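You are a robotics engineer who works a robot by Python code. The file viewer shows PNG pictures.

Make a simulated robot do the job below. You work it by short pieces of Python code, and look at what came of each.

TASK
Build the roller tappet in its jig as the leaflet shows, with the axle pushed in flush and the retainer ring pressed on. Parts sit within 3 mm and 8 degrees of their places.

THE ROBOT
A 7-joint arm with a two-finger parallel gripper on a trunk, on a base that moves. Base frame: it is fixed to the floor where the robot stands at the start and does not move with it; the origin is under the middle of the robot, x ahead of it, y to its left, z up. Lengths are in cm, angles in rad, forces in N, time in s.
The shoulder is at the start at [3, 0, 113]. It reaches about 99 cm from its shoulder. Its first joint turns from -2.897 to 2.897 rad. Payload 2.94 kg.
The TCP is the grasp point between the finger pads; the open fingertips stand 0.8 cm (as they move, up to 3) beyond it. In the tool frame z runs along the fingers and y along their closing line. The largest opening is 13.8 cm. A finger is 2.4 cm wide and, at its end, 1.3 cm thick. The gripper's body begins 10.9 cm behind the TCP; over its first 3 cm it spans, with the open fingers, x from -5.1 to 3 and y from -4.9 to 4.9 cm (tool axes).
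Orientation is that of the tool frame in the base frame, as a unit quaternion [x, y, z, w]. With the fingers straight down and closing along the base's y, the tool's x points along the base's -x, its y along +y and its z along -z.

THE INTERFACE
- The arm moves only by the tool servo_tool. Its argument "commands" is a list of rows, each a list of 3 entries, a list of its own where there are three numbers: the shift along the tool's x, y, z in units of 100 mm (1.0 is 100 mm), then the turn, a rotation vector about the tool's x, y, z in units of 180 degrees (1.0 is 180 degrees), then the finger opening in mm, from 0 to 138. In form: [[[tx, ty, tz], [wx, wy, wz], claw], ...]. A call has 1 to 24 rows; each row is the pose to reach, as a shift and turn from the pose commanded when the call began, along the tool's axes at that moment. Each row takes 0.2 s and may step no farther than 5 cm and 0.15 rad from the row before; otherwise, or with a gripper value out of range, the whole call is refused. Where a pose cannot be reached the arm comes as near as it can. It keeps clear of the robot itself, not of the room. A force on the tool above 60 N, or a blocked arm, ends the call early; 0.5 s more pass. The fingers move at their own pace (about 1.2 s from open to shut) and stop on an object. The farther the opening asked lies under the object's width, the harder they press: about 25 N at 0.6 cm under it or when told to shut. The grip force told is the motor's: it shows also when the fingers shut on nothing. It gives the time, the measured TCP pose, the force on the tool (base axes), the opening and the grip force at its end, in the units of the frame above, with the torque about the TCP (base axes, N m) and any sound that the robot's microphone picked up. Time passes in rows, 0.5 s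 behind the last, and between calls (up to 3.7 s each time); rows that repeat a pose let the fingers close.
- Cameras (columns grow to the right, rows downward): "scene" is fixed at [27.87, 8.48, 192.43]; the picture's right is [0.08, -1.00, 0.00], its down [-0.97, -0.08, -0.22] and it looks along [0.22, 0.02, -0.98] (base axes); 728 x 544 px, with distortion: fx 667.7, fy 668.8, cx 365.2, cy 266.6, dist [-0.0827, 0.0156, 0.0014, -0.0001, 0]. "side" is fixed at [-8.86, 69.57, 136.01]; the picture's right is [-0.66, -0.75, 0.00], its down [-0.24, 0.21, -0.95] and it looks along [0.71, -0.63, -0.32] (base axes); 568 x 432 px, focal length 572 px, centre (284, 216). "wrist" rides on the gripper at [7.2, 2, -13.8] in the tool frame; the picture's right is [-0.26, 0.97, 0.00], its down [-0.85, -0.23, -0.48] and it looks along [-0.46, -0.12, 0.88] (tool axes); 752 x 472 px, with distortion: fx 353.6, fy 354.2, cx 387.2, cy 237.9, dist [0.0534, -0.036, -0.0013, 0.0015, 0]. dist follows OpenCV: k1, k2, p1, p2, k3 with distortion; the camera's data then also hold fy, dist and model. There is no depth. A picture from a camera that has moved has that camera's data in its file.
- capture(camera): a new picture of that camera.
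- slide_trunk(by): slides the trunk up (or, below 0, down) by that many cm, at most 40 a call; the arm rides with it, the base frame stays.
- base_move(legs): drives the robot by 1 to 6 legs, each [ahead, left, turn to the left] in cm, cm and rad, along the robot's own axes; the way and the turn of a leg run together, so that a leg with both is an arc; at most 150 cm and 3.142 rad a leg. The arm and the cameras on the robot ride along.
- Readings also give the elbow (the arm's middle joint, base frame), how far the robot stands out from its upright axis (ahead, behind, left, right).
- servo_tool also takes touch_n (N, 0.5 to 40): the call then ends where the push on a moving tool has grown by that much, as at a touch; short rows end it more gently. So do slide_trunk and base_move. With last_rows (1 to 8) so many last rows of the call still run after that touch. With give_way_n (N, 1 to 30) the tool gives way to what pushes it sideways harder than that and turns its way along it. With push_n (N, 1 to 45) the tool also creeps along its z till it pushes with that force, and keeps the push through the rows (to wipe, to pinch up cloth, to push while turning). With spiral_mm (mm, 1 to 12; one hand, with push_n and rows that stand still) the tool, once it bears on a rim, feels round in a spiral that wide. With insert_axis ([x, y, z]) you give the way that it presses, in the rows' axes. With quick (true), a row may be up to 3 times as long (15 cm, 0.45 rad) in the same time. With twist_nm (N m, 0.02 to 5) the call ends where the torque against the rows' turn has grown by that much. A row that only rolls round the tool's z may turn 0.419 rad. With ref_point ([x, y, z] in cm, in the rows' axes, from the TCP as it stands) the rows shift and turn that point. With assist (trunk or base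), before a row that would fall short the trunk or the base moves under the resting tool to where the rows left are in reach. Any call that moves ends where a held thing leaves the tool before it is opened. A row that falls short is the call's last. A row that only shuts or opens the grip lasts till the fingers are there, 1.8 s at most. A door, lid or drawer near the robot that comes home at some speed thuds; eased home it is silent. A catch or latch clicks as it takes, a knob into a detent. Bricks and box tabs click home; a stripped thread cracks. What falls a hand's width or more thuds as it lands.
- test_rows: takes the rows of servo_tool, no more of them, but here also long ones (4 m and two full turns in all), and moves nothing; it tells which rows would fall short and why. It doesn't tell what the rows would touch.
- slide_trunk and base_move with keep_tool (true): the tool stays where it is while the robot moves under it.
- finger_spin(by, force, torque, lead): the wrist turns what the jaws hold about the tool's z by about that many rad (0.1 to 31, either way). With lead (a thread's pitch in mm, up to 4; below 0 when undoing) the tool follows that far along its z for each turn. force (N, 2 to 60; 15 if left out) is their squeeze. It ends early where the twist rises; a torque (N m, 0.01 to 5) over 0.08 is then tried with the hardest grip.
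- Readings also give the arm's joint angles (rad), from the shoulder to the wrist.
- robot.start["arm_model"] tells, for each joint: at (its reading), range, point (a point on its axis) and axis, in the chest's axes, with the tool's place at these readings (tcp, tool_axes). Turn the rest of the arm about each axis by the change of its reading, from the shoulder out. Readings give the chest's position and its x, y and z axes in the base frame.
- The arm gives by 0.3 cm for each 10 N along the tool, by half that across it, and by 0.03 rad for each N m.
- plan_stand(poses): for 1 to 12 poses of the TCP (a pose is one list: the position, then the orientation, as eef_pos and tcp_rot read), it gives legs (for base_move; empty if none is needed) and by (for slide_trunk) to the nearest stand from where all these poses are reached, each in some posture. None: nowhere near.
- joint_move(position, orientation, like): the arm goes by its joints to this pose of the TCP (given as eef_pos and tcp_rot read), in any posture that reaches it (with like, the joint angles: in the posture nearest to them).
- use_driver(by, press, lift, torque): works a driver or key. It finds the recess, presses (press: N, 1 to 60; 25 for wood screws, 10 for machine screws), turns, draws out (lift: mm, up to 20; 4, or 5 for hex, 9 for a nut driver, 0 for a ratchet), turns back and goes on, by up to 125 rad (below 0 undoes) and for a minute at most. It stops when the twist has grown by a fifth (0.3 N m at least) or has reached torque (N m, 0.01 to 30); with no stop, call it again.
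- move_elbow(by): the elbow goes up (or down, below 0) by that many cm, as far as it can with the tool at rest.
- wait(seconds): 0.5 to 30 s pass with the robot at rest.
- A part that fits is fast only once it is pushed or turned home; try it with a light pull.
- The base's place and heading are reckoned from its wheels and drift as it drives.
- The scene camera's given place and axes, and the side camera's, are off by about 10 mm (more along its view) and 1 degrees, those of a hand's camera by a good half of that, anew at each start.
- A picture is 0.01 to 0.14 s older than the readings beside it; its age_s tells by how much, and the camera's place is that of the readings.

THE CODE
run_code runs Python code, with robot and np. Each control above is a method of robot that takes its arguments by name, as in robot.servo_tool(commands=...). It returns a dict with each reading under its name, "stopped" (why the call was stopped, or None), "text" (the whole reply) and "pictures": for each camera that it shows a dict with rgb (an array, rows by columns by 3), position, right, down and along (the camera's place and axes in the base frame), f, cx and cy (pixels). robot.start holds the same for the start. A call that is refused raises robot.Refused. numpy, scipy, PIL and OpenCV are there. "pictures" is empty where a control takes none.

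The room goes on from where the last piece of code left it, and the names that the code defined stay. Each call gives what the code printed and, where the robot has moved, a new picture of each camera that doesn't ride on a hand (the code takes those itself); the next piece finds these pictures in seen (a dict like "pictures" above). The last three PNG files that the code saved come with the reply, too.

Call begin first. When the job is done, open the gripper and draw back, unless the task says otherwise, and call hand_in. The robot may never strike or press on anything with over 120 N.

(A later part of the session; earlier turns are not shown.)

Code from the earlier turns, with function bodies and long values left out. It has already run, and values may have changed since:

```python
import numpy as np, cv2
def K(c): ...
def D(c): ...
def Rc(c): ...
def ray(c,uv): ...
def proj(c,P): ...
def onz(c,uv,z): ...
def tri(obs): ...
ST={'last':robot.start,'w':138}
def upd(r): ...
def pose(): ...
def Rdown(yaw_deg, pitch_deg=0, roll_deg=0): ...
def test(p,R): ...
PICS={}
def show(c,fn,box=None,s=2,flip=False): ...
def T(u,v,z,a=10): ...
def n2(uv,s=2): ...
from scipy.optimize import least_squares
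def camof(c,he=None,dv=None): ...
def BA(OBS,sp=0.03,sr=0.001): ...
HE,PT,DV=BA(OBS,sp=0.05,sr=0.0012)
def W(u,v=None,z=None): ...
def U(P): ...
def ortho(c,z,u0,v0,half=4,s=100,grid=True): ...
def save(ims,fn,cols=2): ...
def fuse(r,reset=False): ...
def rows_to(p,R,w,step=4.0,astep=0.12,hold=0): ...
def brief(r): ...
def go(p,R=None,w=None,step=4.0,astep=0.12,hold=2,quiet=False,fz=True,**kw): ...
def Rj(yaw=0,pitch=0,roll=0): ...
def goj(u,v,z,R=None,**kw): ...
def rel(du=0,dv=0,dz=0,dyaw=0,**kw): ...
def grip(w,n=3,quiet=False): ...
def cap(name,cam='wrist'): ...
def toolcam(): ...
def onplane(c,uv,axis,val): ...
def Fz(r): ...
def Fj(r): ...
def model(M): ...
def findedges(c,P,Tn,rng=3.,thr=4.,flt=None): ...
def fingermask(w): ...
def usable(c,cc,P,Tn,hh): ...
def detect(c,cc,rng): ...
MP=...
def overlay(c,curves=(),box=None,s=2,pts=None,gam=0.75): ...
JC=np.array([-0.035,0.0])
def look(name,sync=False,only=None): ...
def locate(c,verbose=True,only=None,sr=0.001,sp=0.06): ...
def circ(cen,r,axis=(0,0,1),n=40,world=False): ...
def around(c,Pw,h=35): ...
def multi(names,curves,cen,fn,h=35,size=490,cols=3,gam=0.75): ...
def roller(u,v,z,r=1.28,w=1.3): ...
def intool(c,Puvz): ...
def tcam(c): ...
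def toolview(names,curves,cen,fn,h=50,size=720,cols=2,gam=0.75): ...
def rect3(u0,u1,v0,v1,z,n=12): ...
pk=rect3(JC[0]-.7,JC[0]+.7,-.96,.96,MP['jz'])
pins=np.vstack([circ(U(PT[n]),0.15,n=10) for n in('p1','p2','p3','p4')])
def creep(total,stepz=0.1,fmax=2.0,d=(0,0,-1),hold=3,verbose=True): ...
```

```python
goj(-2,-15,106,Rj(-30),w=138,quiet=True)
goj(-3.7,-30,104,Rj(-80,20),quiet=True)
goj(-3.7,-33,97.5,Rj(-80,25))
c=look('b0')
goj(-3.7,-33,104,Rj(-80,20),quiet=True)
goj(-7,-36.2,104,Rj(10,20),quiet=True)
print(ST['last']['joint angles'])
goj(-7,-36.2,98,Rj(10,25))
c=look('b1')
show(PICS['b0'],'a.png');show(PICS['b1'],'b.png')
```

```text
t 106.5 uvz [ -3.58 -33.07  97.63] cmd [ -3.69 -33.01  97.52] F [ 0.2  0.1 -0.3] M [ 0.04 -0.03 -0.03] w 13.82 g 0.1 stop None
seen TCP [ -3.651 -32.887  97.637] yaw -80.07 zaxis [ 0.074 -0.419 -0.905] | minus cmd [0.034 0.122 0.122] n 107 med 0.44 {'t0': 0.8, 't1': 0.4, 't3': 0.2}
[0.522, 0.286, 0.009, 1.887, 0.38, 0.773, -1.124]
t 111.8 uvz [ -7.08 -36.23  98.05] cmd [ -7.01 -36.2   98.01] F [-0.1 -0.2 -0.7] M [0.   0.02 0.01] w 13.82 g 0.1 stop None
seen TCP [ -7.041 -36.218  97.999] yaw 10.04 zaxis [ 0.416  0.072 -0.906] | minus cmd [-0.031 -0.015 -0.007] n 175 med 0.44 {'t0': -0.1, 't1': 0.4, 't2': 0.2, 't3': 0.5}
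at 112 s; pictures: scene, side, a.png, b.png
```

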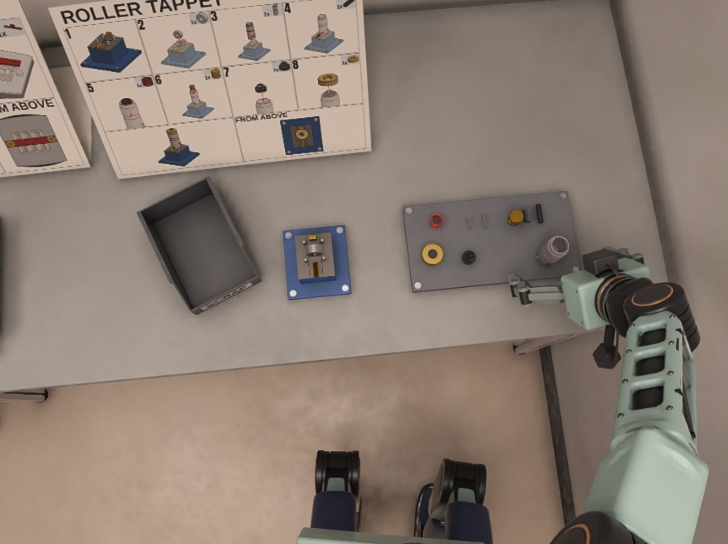

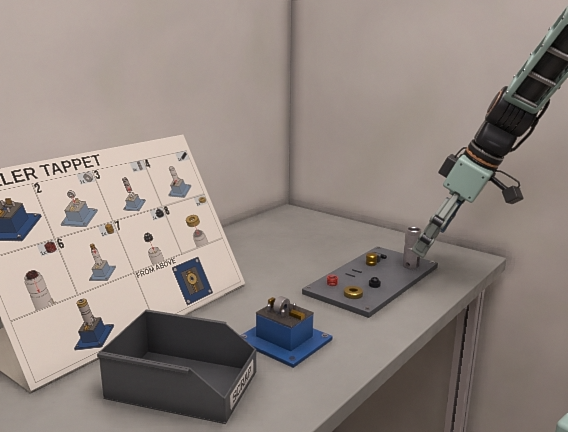

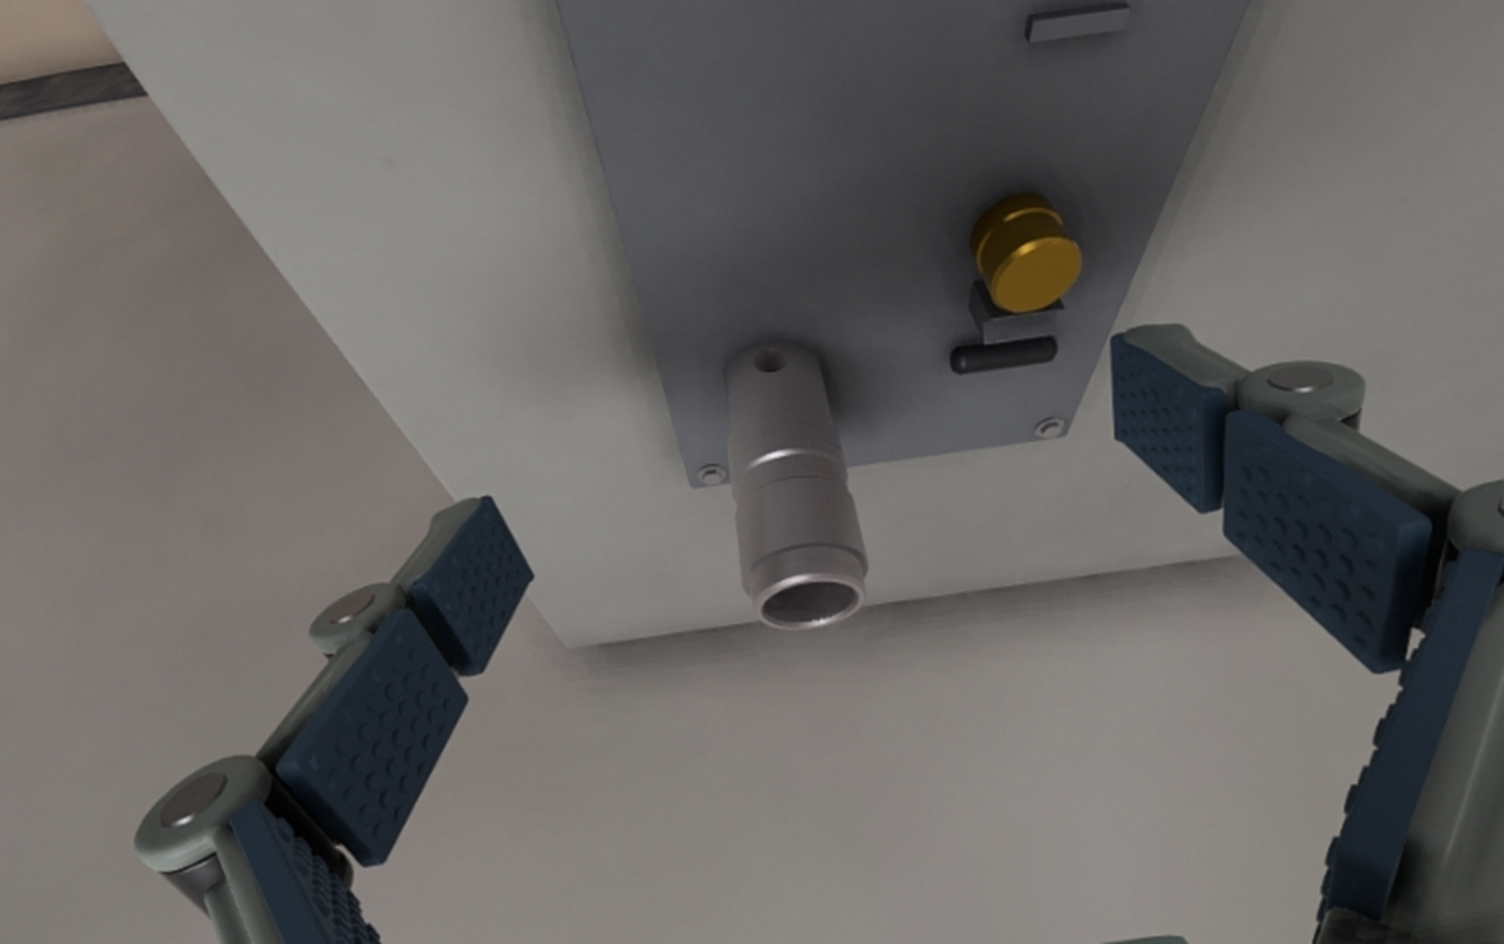

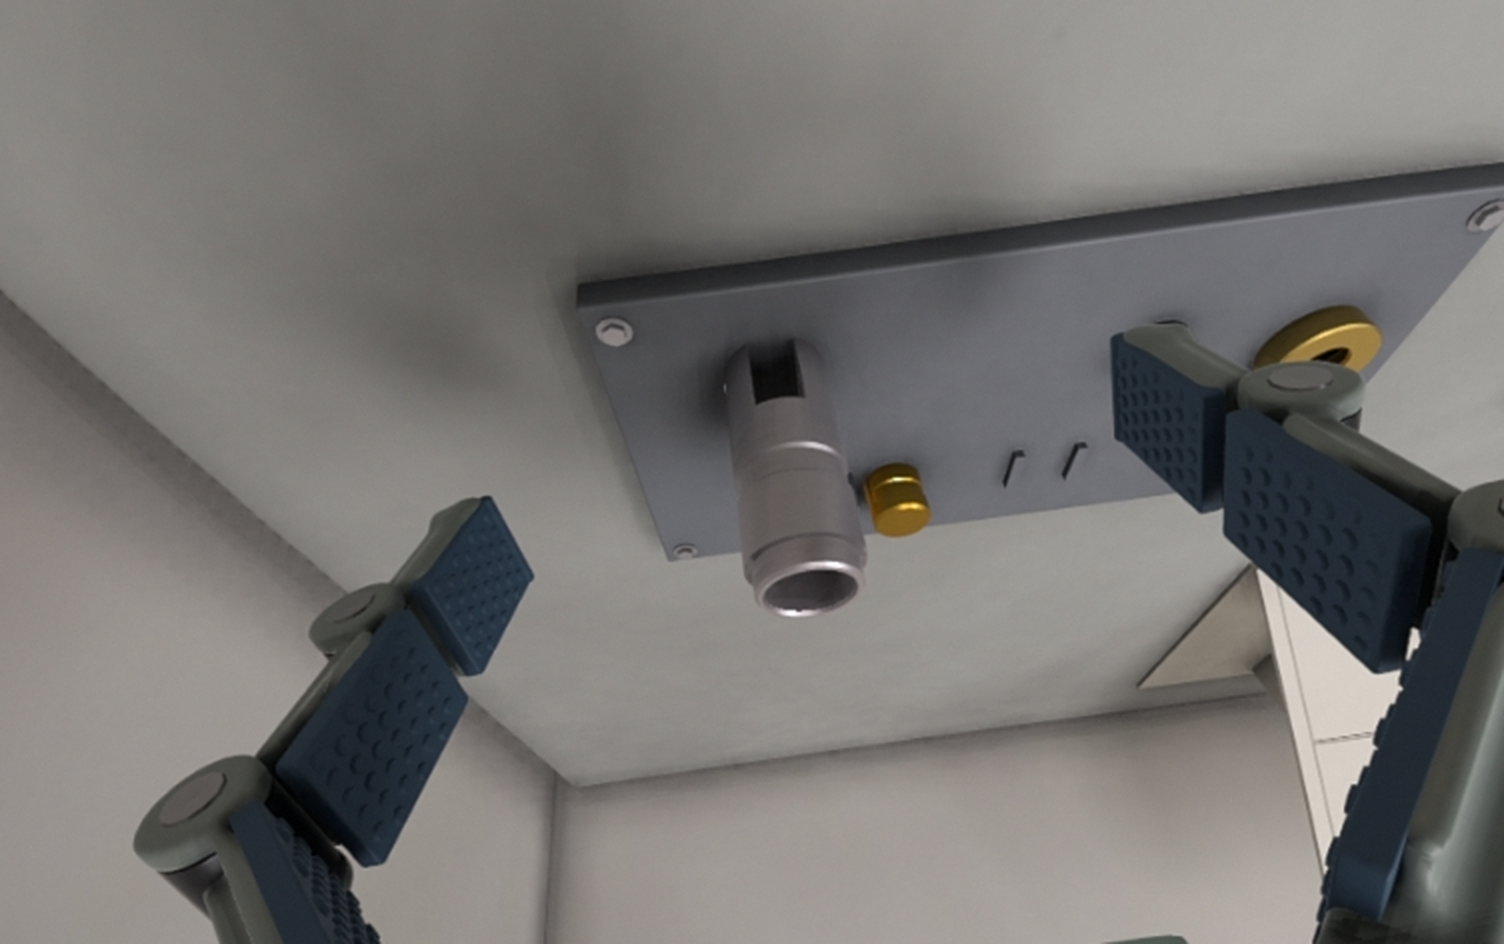

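```python
BC=np.array([-3.68,-36.2]); TZ=91.11
def unwrap(c,cen,r,z0,z1,a0,a1,sa=6,sz=150,gam=0.6):
    A=np.radians(np.arange(a0,a1,1/sa)); Z=np.arange(z1,z0,-1/sz); AA,ZZ=np.meshgrid(A,Z)
    P=W(np.stack([cen[0]+r*np.cos(AA).ravel(),cen[1]+r*np.sin(AA).ravel(),ZZ.ravel()],1))
    m=proj(c,P).reshape(*AA.shape,2).astype(np.float32); im=cv2.remap(c['rgb'],m[...,0],m[...,1],cv2.INTER_CUBIC).astype(float)
    lo,hi=np.percentile(im,1),np.percentile(im,99); im=np.ascontiguousarray((255*np.clip((im-lo)/(hi-lo),0,1)**gam).astype(np.uint8))
    for a in range(int(np.ceil(a0/10)*10),int(a1),10):
        cv2.putText(im,str(a),(int((a-a0)*sa)-10,12),0,0.4,(0,255,0),1)
        for z in np.arange(np.ceil(z0*2)/2,z1,0.5): cv2.drawMarker(im,(int((a-a0)*sa),int((z1-z)*sz)),(0,255,0),cv2.MARKER_CROSS,5,1)
    for z in np.arange(np.ceil(z0*2)/2,z1,0.5): cv2.putText(im,str(z),(2,int((z1-z)*sz)),0,0.4,(0,255,0),1)
    return im
def bodyc(cen,z0,r=1.5): return [circ((*cen,z0),r),circ((*cen,z0+7.78),1.1),circ((*cen,z0+7.0),r),circ((*cen,z0+7.7),1.36)]
multi(['b0','b1'],bodyc(BC,TZ),W(*BC,95),'a.png',h=85,size=748,cols=2)
save([unwrap(PICS[k]['cal'],BC,1.5,90.8,94,a-60,a+60) for k,a in (('b0',90),('b1',180),('t5',90),('touch10',90))],'b.png')
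```

```text
at 112 s; pictures: a.png, b.png
```

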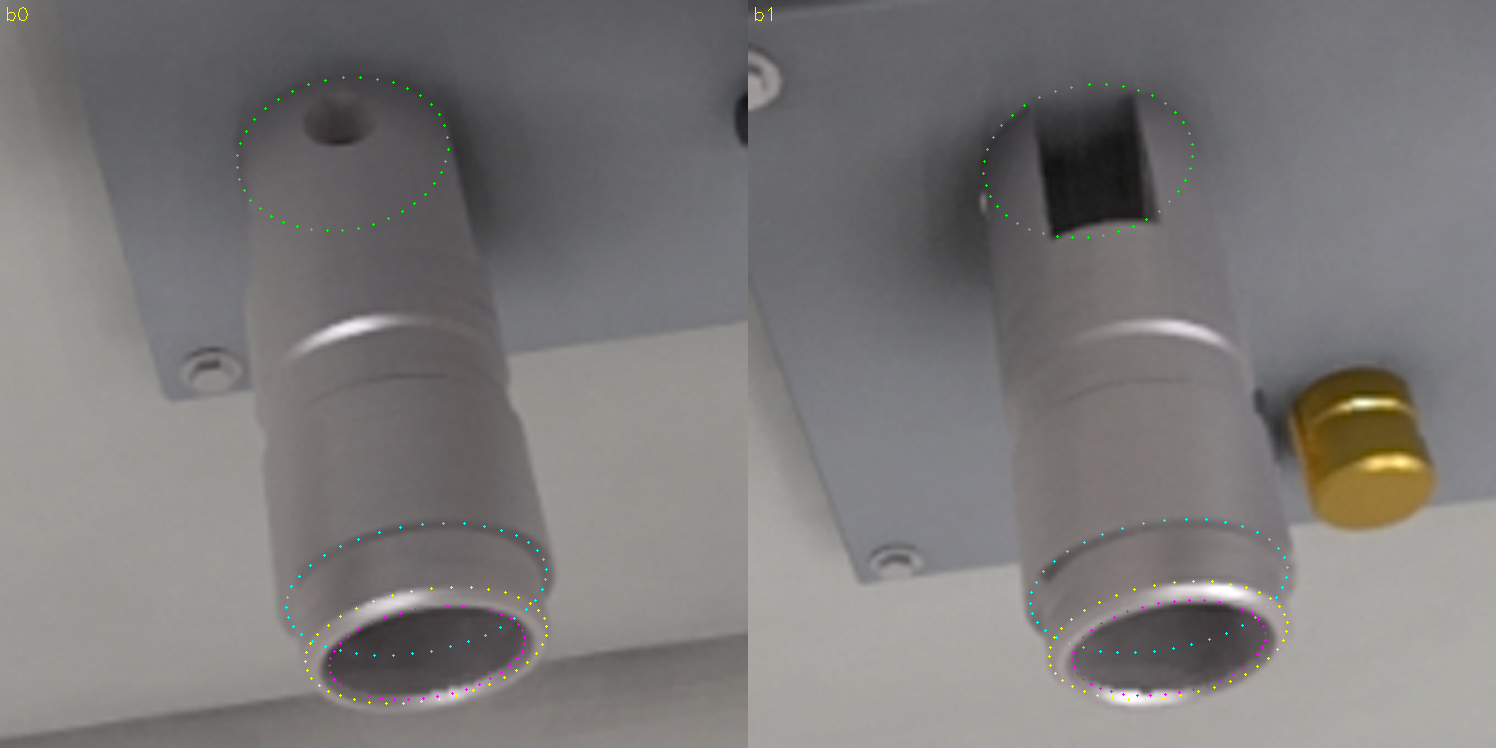

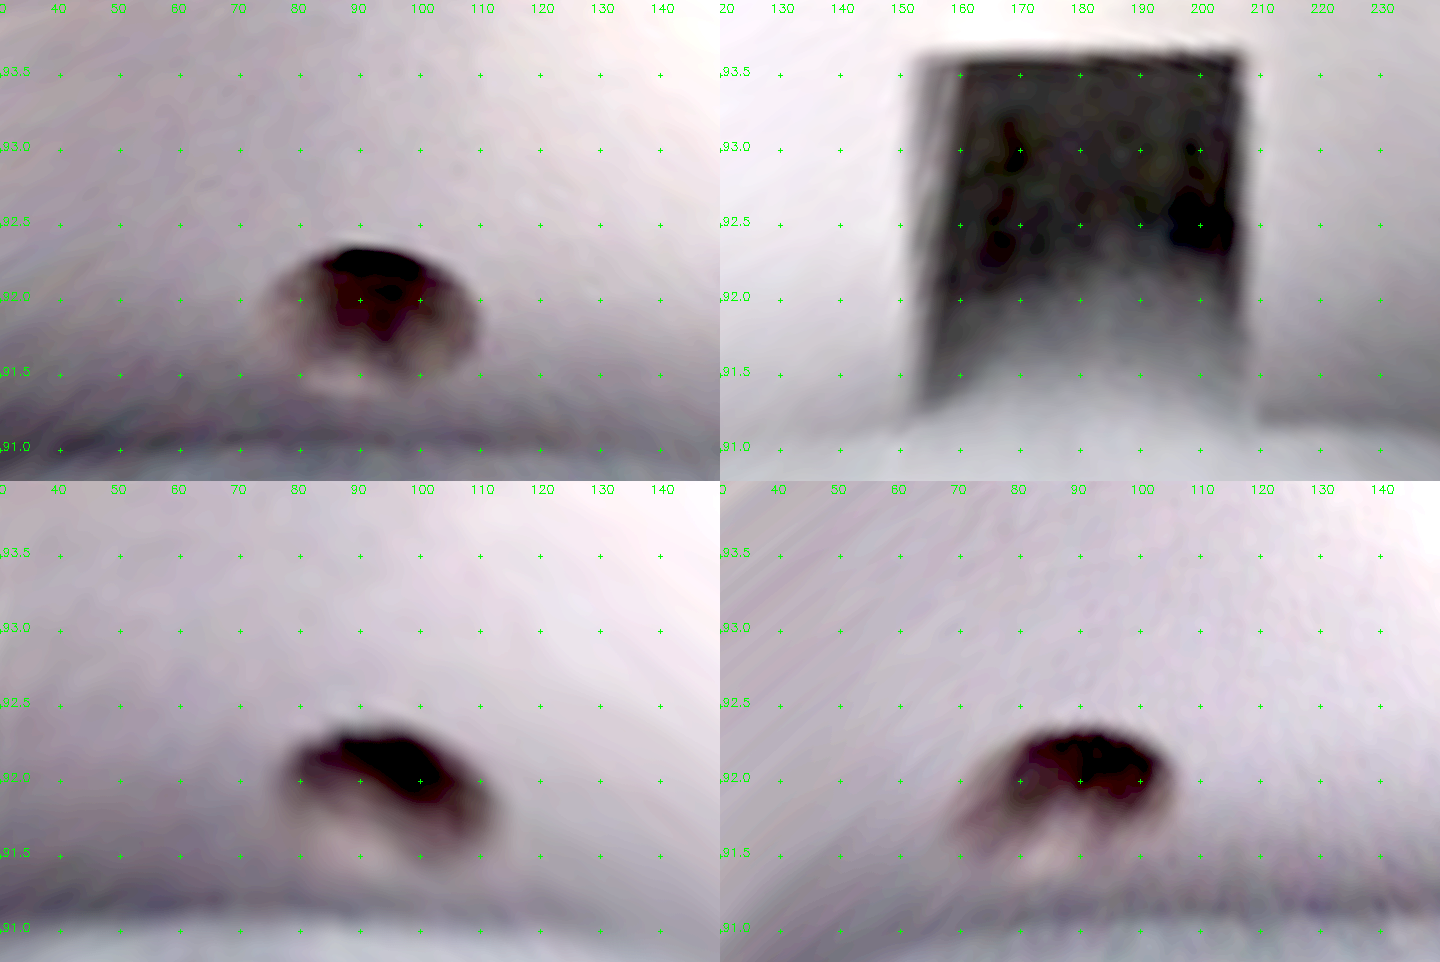

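```python
def silh(c,cen,r,zs):
    cu=U(c['position'])[:2]-cen; d=np.linalg.norm(cu); a=np.arctan2(cu[1],cu[0]); b=np.arccos(r/d)
    return np.array([[cen[0]+r*np.cos(a+s*b),cen[1]+r*np.sin(a+s*b),z] for s in(-1,1) for z in zs])
def fitcyl(names,cen,r,zs,rng=2.5,fixr=False):
    x=np.r_[cen,r]
    for it in range(3):
        dets=[]
        for k in names:
            c=PICS[k]['cal']; P=W(silh(c,x[:2],x[2],zs)); e,n,ok=findedges(c,P,np.tile([0,0,1.],(len(P),1)),rng,thr=2.5); dets.append((c,e,n,ok))
        def g(y): return np.concatenate([((proj(c,W(silh(c,y[:2],y[2],zs)))-e)*n).sum(1)[ok] for c,e,n,ok in dets]+[[(y[2]-r)*(1000 if fixr else 0)],(y[:2]-cen)*0.5])
        s=least_squares(g,x,loss='soft_l1',f_scale=0.4); x=s.x
    print('cyl',x,'med',np.median(np.abs(s.fun)),len(s.fun)); return x
zs=np.r_[np.arange(93.8,95,0.15),np.arange(96.3,97.8,0.15)]
x=fitcyl(['b0','b1'],BC,1.58,zs); x=fitcyl(['b0','b1','t5','t0','t4','touch10'],BC,1.58,zs)
x=fitcyl(['b0','b1'],BC,1.58,zs); BC=x[:2]; BR=x[2]
multi(['b0','b1'],bodyc(BC,TZ,BR),W(*BC,95),'a.png',h=85,size=748,cols=2)
save([unwrap(PICS[k]['cal'],BC,BR,90.8,94,a-60,a+60,gam=1) for k,a in (('b0',90),('b1',180),('t5',90),('touch10',90))],'b.png')
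```

```text
cyl [ -3.68  -36.178   1.596] med 0.16846070545818245 77
cyl [ -3.676 -36.172   1.596] med 0.16296955237385727 219
cyl [ -3.68  -36.178   1.596] med 0.16846070545818245 77
at 112 s; pictures: a.png, b.png
```

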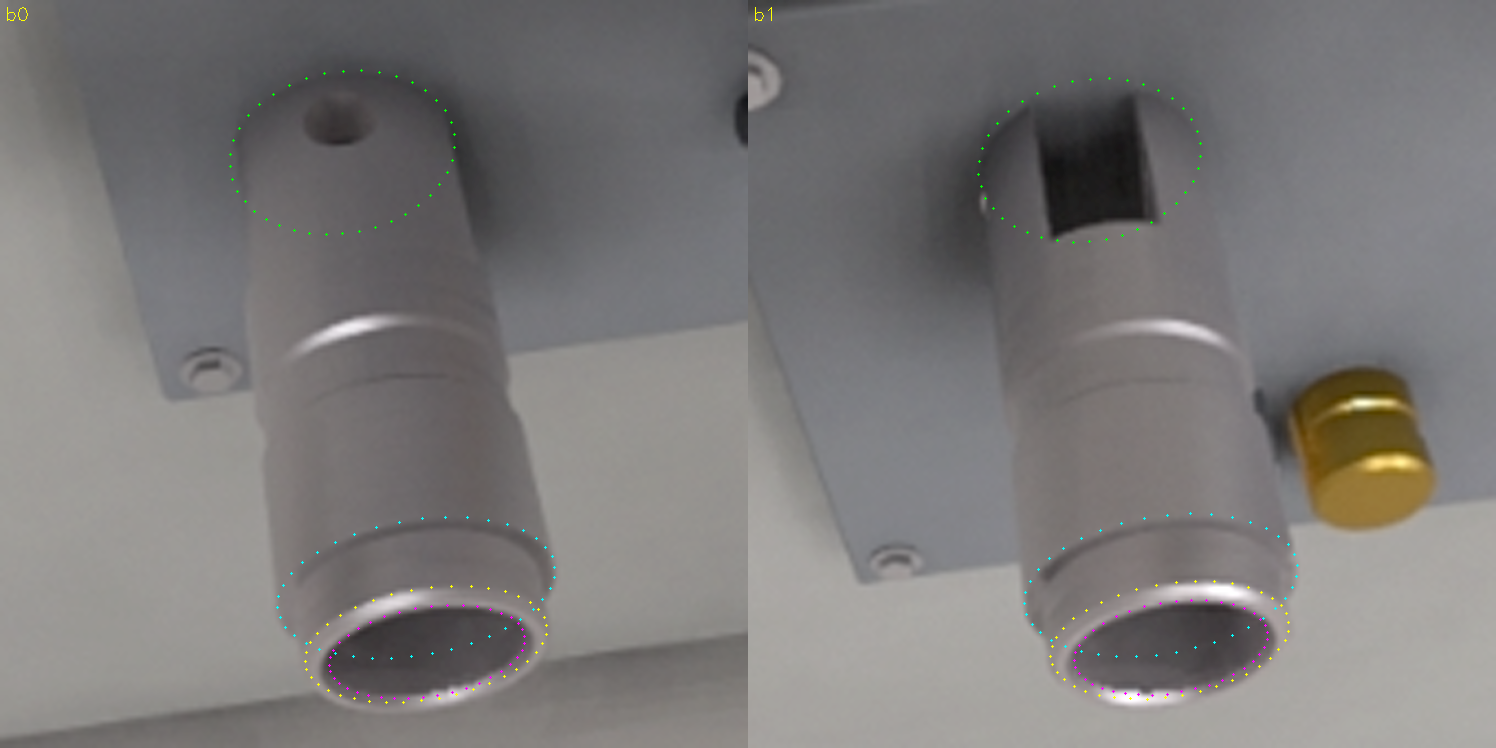

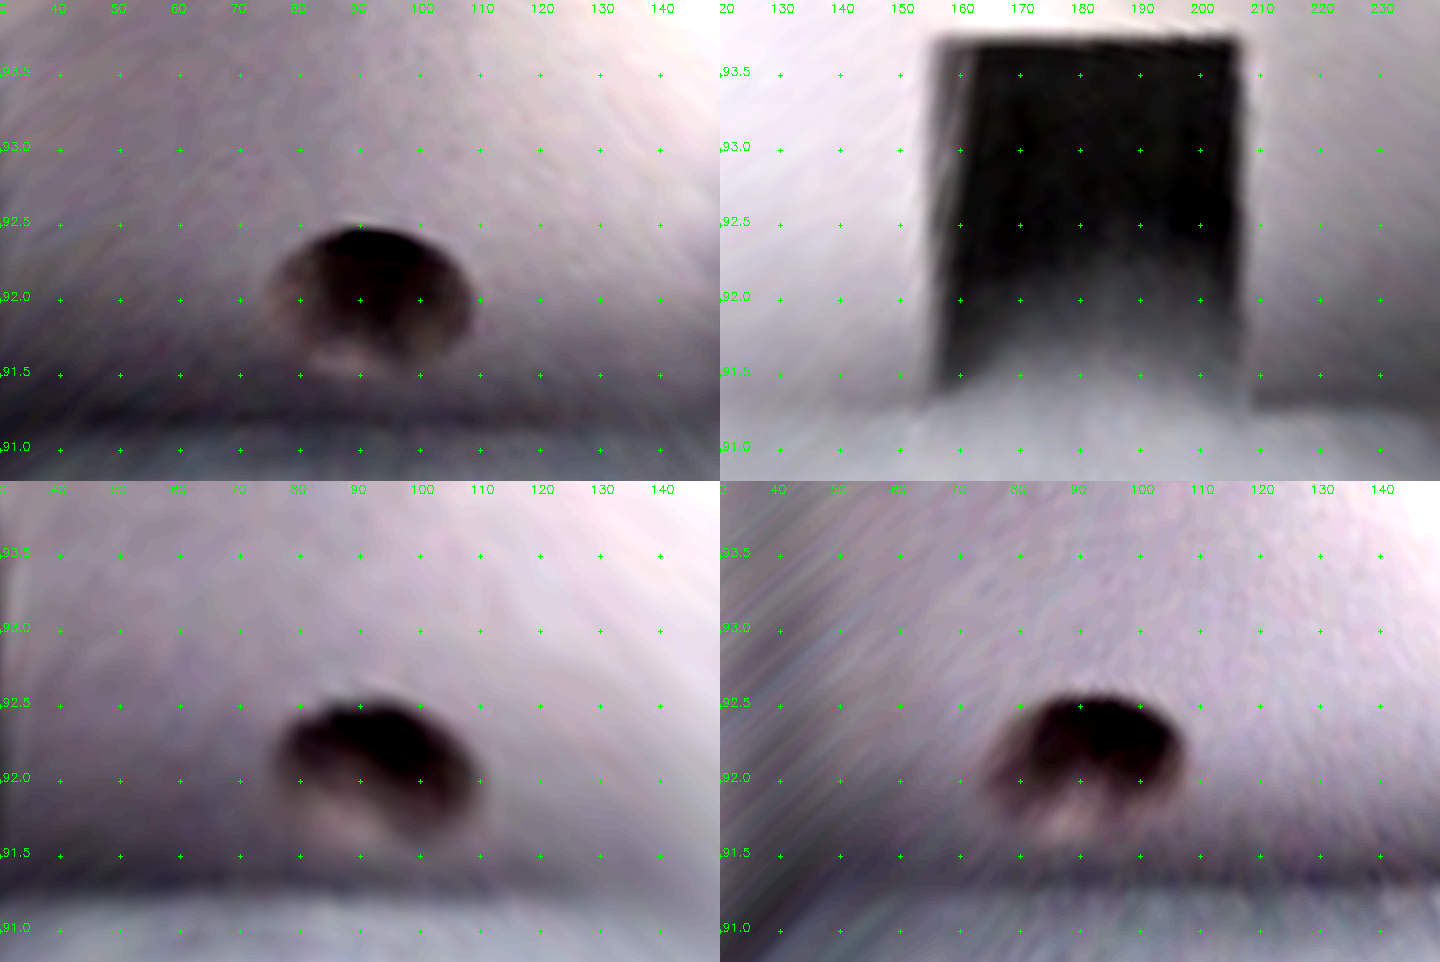

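```python
goj(-7,-36.2,104,Rj(5,10),quiet=True)
goj(BC[0],BC[1],103.5,Rj(1.4),w=48)
c=look('b2',sync=True)
goj(BC[0],BC[1],98.1,Rj(1.4),step=0.8,fz=False)
c=look('b3')
x=fitcyl(['b2','b3'],BC,BR,np.arange(92,95,0.2),fixr=True)
multi(['b2','b3'],bodyc(BC,TZ,BR),W(*BC,95),'a.png',h=85,size=748,cols=2)
print(intool(c,(*BC,96.5)))
```

```text
t 113.9 uvz [ -3.68 -36.23 103.44] cmd [ -3.68 -36.18 103.49] F [ 0.1 -0.1  0.2] M [ 0.01 -0.   -0.04] w 4.8 g 0.3 stop None
seen TCP [ -3.695 -36.215 103.473] yaw 1.35 zaxis [-0.002 -0.003 -1.   ] | minus cmd [-0.015 -0.031 -0.02 ] n 131 med 0.12 {'t0': 0.8, 't1': -0.1, 't2': 0.1}
t 115.8 uvz [ -3.55 -36.14  98.19] cmd [ -3.68 -36.18  98.1 ] F [ 0.3  0.  -0.3] M [-0.02 -0.04  0.  ] w 4.8 g 0.0 stop None
seen TCP [ -3.575 -36.133  98.145] yaw 1.36 zaxis [-0.    -0.003 -1.   ] | minus cmd [0.105 0.045 0.045] n 66 med 0.17 {'t0': 1.0, 't1': 0.1, 't2': 0.3}
cyl [ -3.678 -36.21    1.596] med 0.06900574208764809 61
[ 0.106 -0.038  1.646]
at 116 s; pictures: scene, side, a.png
```

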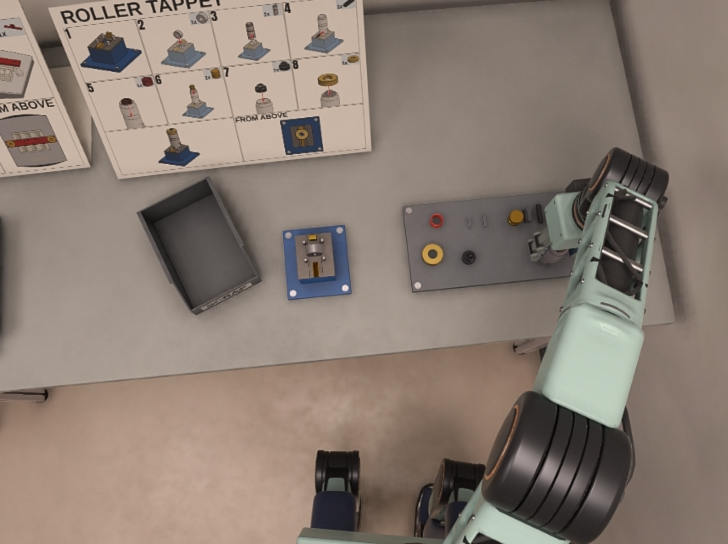

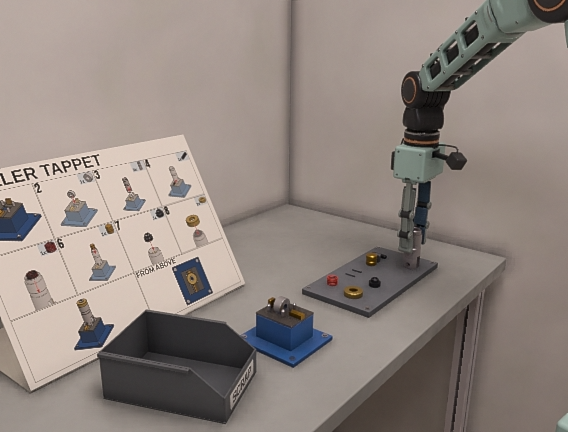

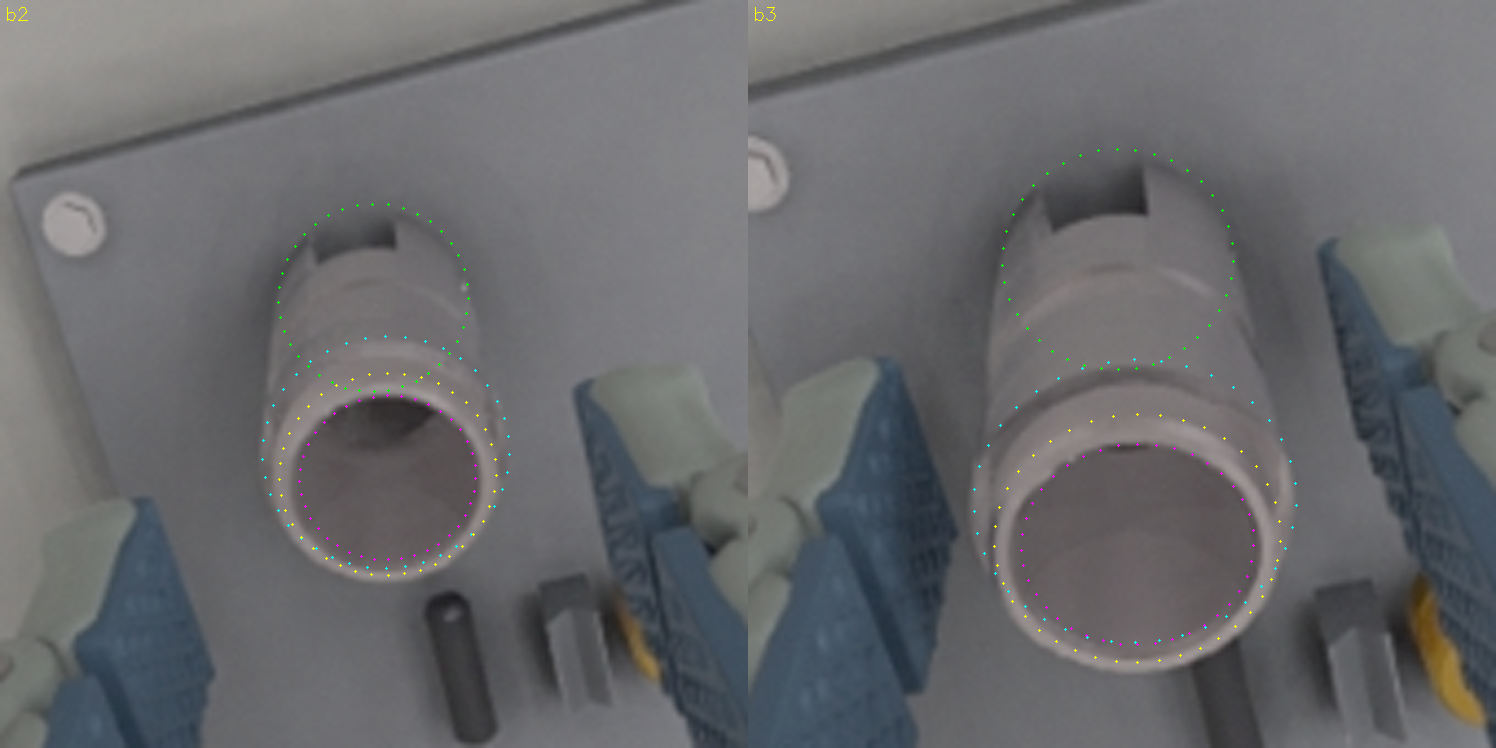

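```python
rel(du=-0.08,dv=-0.06)
c=look('b4'); x=fitcyl(['b4'],BC,BR,np.arange(92,95,0.2),fixr=True); print(intool(c,(*x[:2],96.5)))
grip(36); r=grip(25,n=5)
c=look('b5'); print('base in tool',intool(c,(*BC,TZ)))
rel(dz=0.8,step=0.2); rel(dz=6)
c=look('b6')
bt=intool(PICS['b5'],(*BC,TZ))
def bodyt(x,y,zb,tx=0,ty=0):
    a=np.array([tx,ty,-1.]);o=np.array([x,y,zb]); return [circ(o,1.6,a,world=True),circ(o+a*7.87,1.17,a,world=True),circ(o+a*7.0,1.6,a,world=True)]
toolview(['b5','b6'],bodyt(bt[0],0,bt[2]),[0,0,2],'a.png',h=85,size=748)
```

```text
t 116.5 uvz [ -3.63 -36.24  98.12] cmd [ -3.76 -36.24  98.1 ] F [-0.3  0.4  0. ] M [-0.01  0.    0.01] w 4.8 g 0.0 stop None
seen TCP [ -3.672 -36.222  98.129] yaw 1.37 zaxis [-0.001 -0.003 -1.   ] | minus cmd [0.088 0.016 0.029] n 65 med 0.27 {'t0': 1.2, 't1': 0.3}
cyl [ -3.684 -36.198   1.596] med 0.08202032147988866 31
[0.009 0.029 1.629]
t 117.5 uvz [ -3.64 -36.24  98.12] cmd [ -3.76 -36.24  98.1 ] F [-0.1  0.   0.3] M [-0.02  0.04  0.02] w 3.61 g 0.1 stop None
t 119.1 uvz [ -3.64 -36.24  98.13] cmd [ -3.76 -36.24  98.1 ] F [0.  0.1 0.8] M [-0.07  0.   -0.02] w 3.2 g 25.1 stop None
seen TCP [ -3.683 -36.233  98.15 ] yaw 1.36 zaxis [ 0.    -0.001 -1.   ] | minus cmd [0.077 0.005 0.05 ] n 73 med 0.21 {'t0': 1.0, 't1': 0.2}
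base in tool [-0.003  0.064  7.04 ]
t 120.4 uvz [ -3.79 -36.19  98.94] cmd [ -3.76 -36.24  98.9 ] F [ 0.4 -0.4 -2.1] M [ 0.01 -0.01  0.03] w 3.2 g 23.9 stop None
t 121.4 uvz [ -3.66 -36.18 105.02] cmd [ -3.76 -36.24 104.9 ] F [ 0.1 -0.3 -1.5] M [-0.01  0.02  0.01] w 3.2 g 24.3 stop None
seen TCP [ -3.683 -36.223 104.958] yaw 1.34 zaxis [-0.001  0.001 -1.   ] | minus cmd [0.078 0.015 0.058] n 126 med 0.12 {'t0': 0.7, 't1': -0.0, 't2': 0.0}
at 121 s; pictures: scene, side, a.png
```

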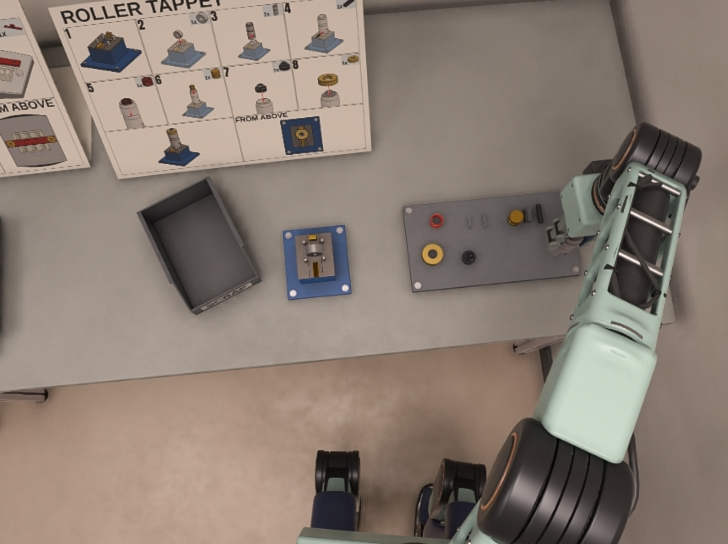

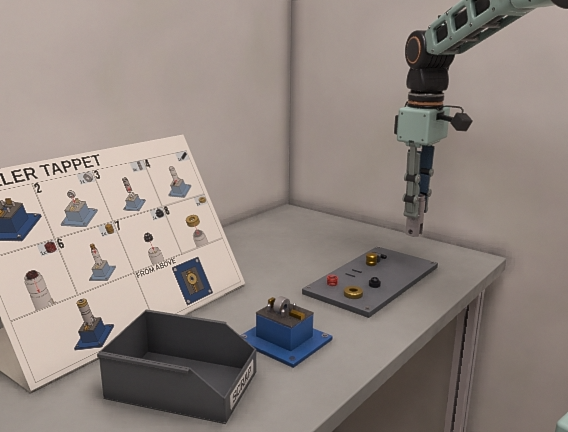

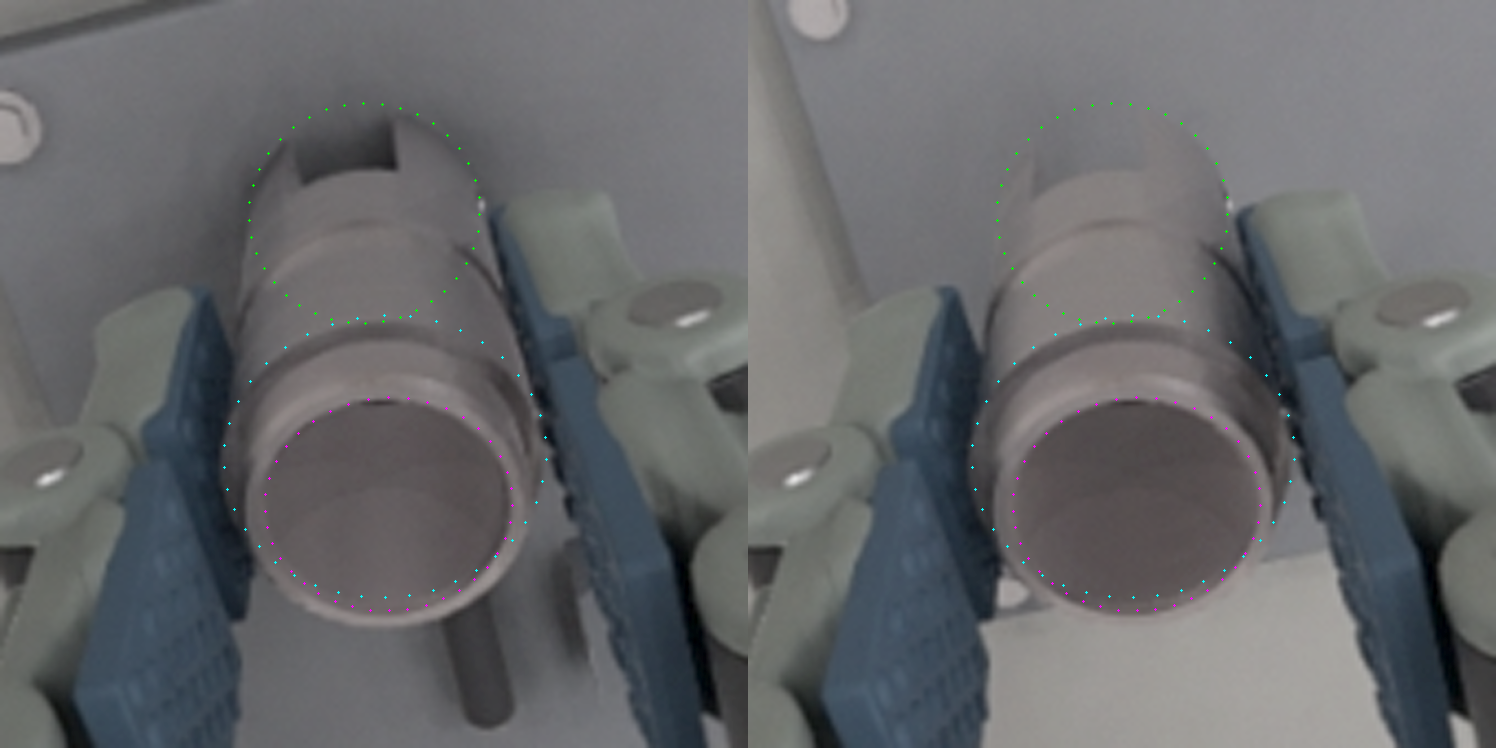

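```python
rel(dz=3,quiet=True)
goj(JC[0],0,108,Rj(-90),step=3,astep=0.1)
c=look('b7',sync=True,only='bjABCD')
goj(JC[0],0,104.6,Rj(-90),step=0.6,fz=False)
c=look('b8',only='bjABCD')
def heldcurves(c,cur): p,R=c['true']; return [q@R.T+p for q in cur]
ims=[overlay(PICS[k]['cal'],[pins]+roller(JC[0],0,95.87,1.3)[:2]+heldcurves(PICS[k],bodyt(0,0,7.04))[:1],(340,110,480,250),5.3) for k in ('b7','b8')]; save(ims,'a.png')
```

```text
t 125.8 uvz [ -0.13   0.01 108.13] cmd [ -0.05   0.   108.02] F [-0.1  0.8 -2.5] M [ 0.02 -0.    0.02] w 3.2 g 24.5 stop None
seen TCP [ -0.117  -0.091 108.101] yaw -90.17 zaxis [ 0.001  0.005 -1.   ] | minus cmd [-0.068 -0.092  0.083] n 150 med 0.17 {'b0': 0.8, 'b1': 0.0, 'b3': -0.0, 'j0': 0.4, 'j1': -0.4, 'j3': 0.1}
t 127.5 uvz [  0.15   0.06 104.54] cmd [ -0.03  -0.   104.6 ] F [-0.2 -0.3 -2.7] M [ 0.03 -0.02 -0.01] w 3.2 g 24.1 stop None
seen TCP [  0.015   0.063 104.563] yaw -90.15 zaxis [ 0. -0. -1.] | minus cmd [ 0.05   0.063 -0.037] n 126 med 0.26 {'b0': 0.2, 'b1': 0.4, 'b3': 0.1, 'j0': -0.4, 'j1': -0.5, 'j3': 0.2}
at 128 s; pictures: scene, side, a.png
```

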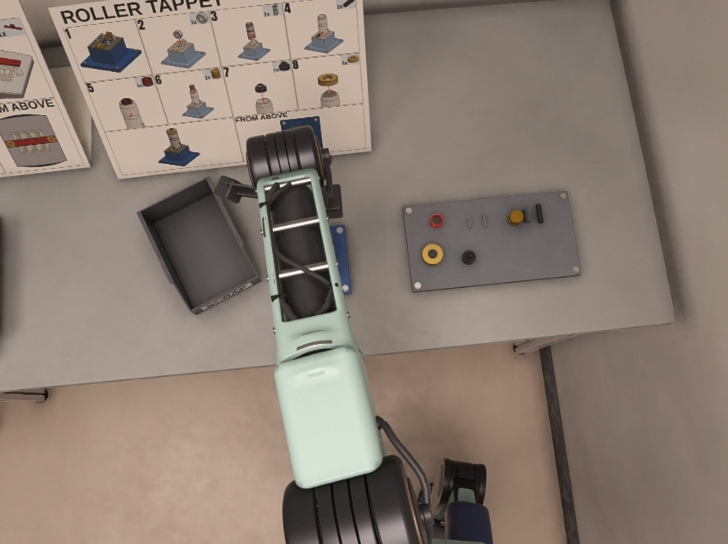

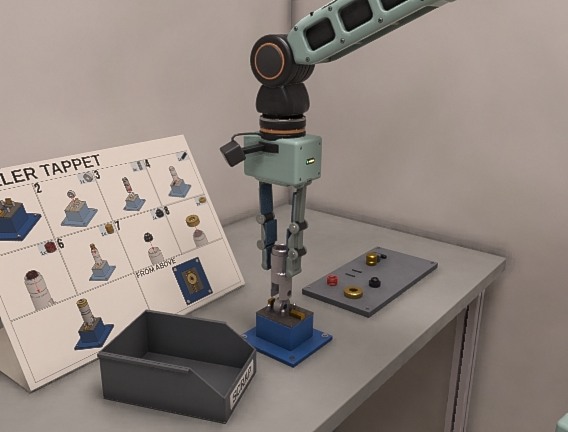

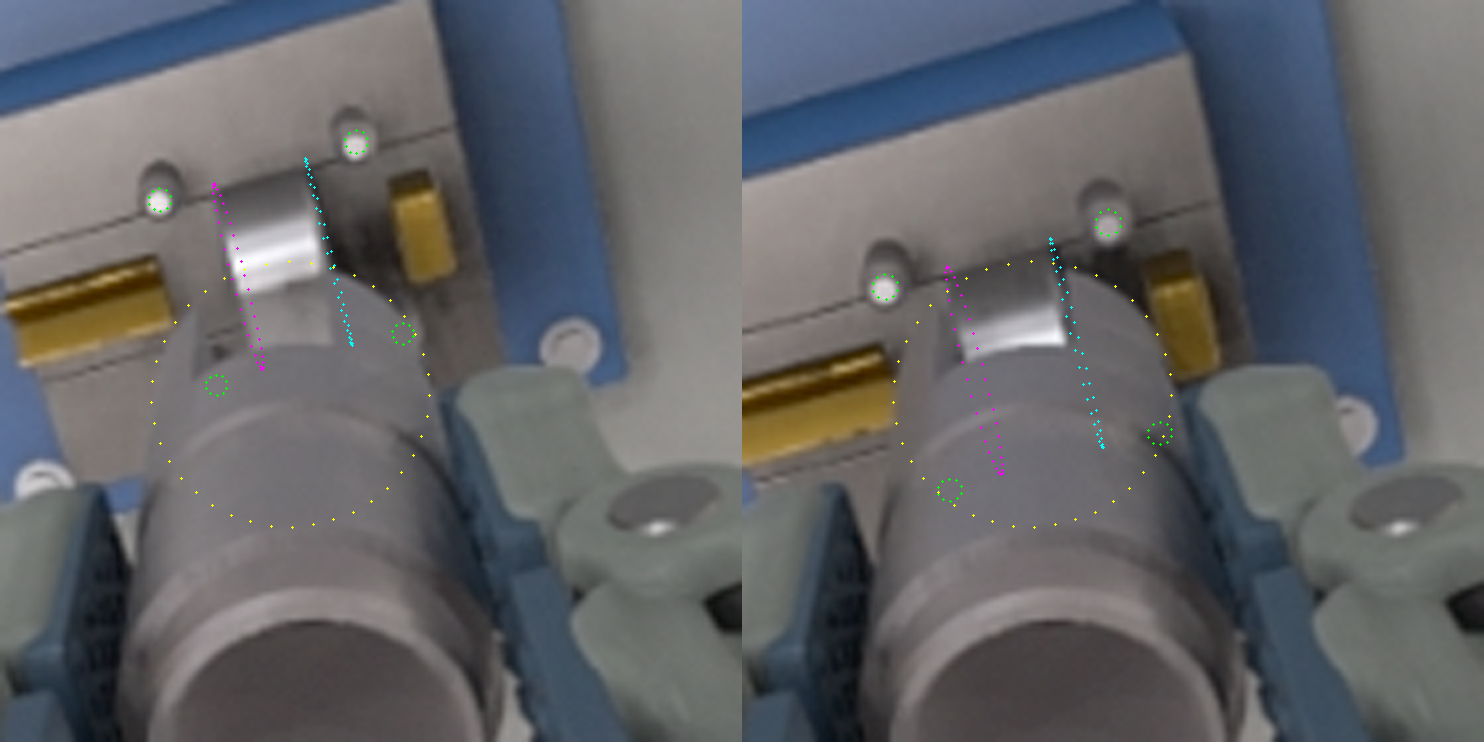

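```python
def align(name,tu,tv,off=(0,0,0),only='bjABCD',tol=0.025,n=3,dz=0):
    for i in range(n):
        c=look(name,only=only); p,R=c['true']; q=U(p+R@np.array(off,float)); e=np.array([tu,tv])-q[:2]
        print('  part at',q,'err',e)
        if np.abs(e).max()<tol or i==n-1: break
        rel(du=e[0],dv=e[1],dz=dz,quiet=True)
    return c
rel(du=-0.05,dv=-0.06,dz=-0.1,dyaw=0.15)
c=align('b9',JC[0],0,(0,0,7.04))
r,hit=creep(1.2,0.15,fmax=0.0)
c=look('b10',only='bjABCD'); p,R=c['true']; print(U(p+R@[0,0,7.04]))
ims=[overlay(PICS[k]['cal'],[pins],(340,110,480,250),5.3) for k in ('b9','b10')]; save(ims,'a.png')
```

```text
t 128.2 uvz [  0.08   0.13 104.62] cmd [ -0.08  -0.06 104.5 ] F [-0.4  0.2 -2.7] M [-0.02  0.    0.01] w 3.2 g 24.7 stop None
seen TCP [  0.026   0.058 104.487] yaw -89.71 zaxis [ 0. -0. -1.] | minus cmd [ 0.111  0.118 -0.013] n 128 med 0.20 {'b0': -0.3, 'b1': 0.3, 'b3': 0.0, 'j0': -0.4, 'j1': -0.4, 'j3': 0.1}
  part at [ 0.028  0.056 97.447] err [-0.063 -0.056]
seen TCP [ -0.056  -0.043 104.491] yaw -89.71 zaxis [-0. -0. -1.] | minus cmd [ 0.092  0.073 -0.009] n 126 med 0.21 {'b0': 0.7, 'b1': 0.2, 'b3': 0.0, 'j0': -0.1, 'j1': -0.5, 'j3': 0.2}
  part at [-0.059 -0.044 97.451] err [0.024 0.044]
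seen TCP [ -0.055  -0.036 104.49 ] yaw -89.70 zaxis [-0.001 -0.    -1.   ] | minus cmd [ 0.069  0.036 -0.01 ] n 126 med 0.23 {'b0': 0.8, 'b1': 0.2, 'b3': 0.0, 'j0': 0.1, 'j1': -0.4, 'j3': 0.2}
  part at [-0.059 -0.038 97.45 ] err [0.024 0.038]
t 130.5 uvz [ -0.04   0.06 104.41] cmd [ -0.12  -0.07 104.35] F [-0.2 -0.1 -2.5] M [ 0.01 -0.02 -0.02] w 3.2 g 24.7 stop None
t 131.4 uvz [  0.01   0.06 104.21] cmd [ -0.12  -0.07 104.2 ] F [ 0.2  0.2 -3.2] M [-0.02 -0.01  0.  ] w 3.2 g 24.9 stop None
t 132.3 uvz [  0.02   0.03 104.01] cmd [ -0.12  -0.07 104.05] F [ 0.1  0.1 -3. ] M [ 0.03 -0.01 -0.01] w 3.2 g 25.2 stop None
t 133.2 uvz [ -0.05   0.08 103.94] cmd [ -0.12  -0.07 103.9 ] F [-0.  -0.1 -2.5] M [-0.01  0.    0.  ] w 3.2 g 24.7 stop None
t 134.1 uvz [ -0.04  -0.06 103.68] cmd [ -0.12  -0.07 103.75] F [ 0.1  0.1 -2.4] M [ 0.04 -0.02  0.03] w 3.2 g 24.6 stop None
t 135.0 uvz [ -0.02  -0.03 103.58] cmd [ -0.12  -0.07 103.6 ] F [-0.   0.3 -2.7] M [ 0.01 -0.   -0.05] w 3.2 g 24.8 stop None
t 135.9 uvz [ -0.1   -0.01 103.4 ] cmd [ -0.12  -0.07 103.45] F [ 0.  -0.2 -2.5] M [0.03 0.01 0.  ] w 3.2 g 24.8 stop None
t 136.8 uvz [ -0.01   0.08 103.17] cmd [ -0.12  -0.07 103.3 ] F [ 0.2  0.1 -2.8] M [ 0.    0.01 -0.01] w 3.2 g 24.7 stop None
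seen TCP [ -0.034  -0.018 103.286] yaw -89.71 zaxis [ 0. -0. -1.] | minus cmd [ 0.089  0.054 -0.014] n 124 med 0.30 {'b0': -0.4, 'b1': 0.5, 'b3': 0.2, 'j0': -0.4, 'j1': -0.2, 'j3': 0.3}
[-0.034 -0.019 96.246]
at 137 s; pictures: scene, side, a.png
```

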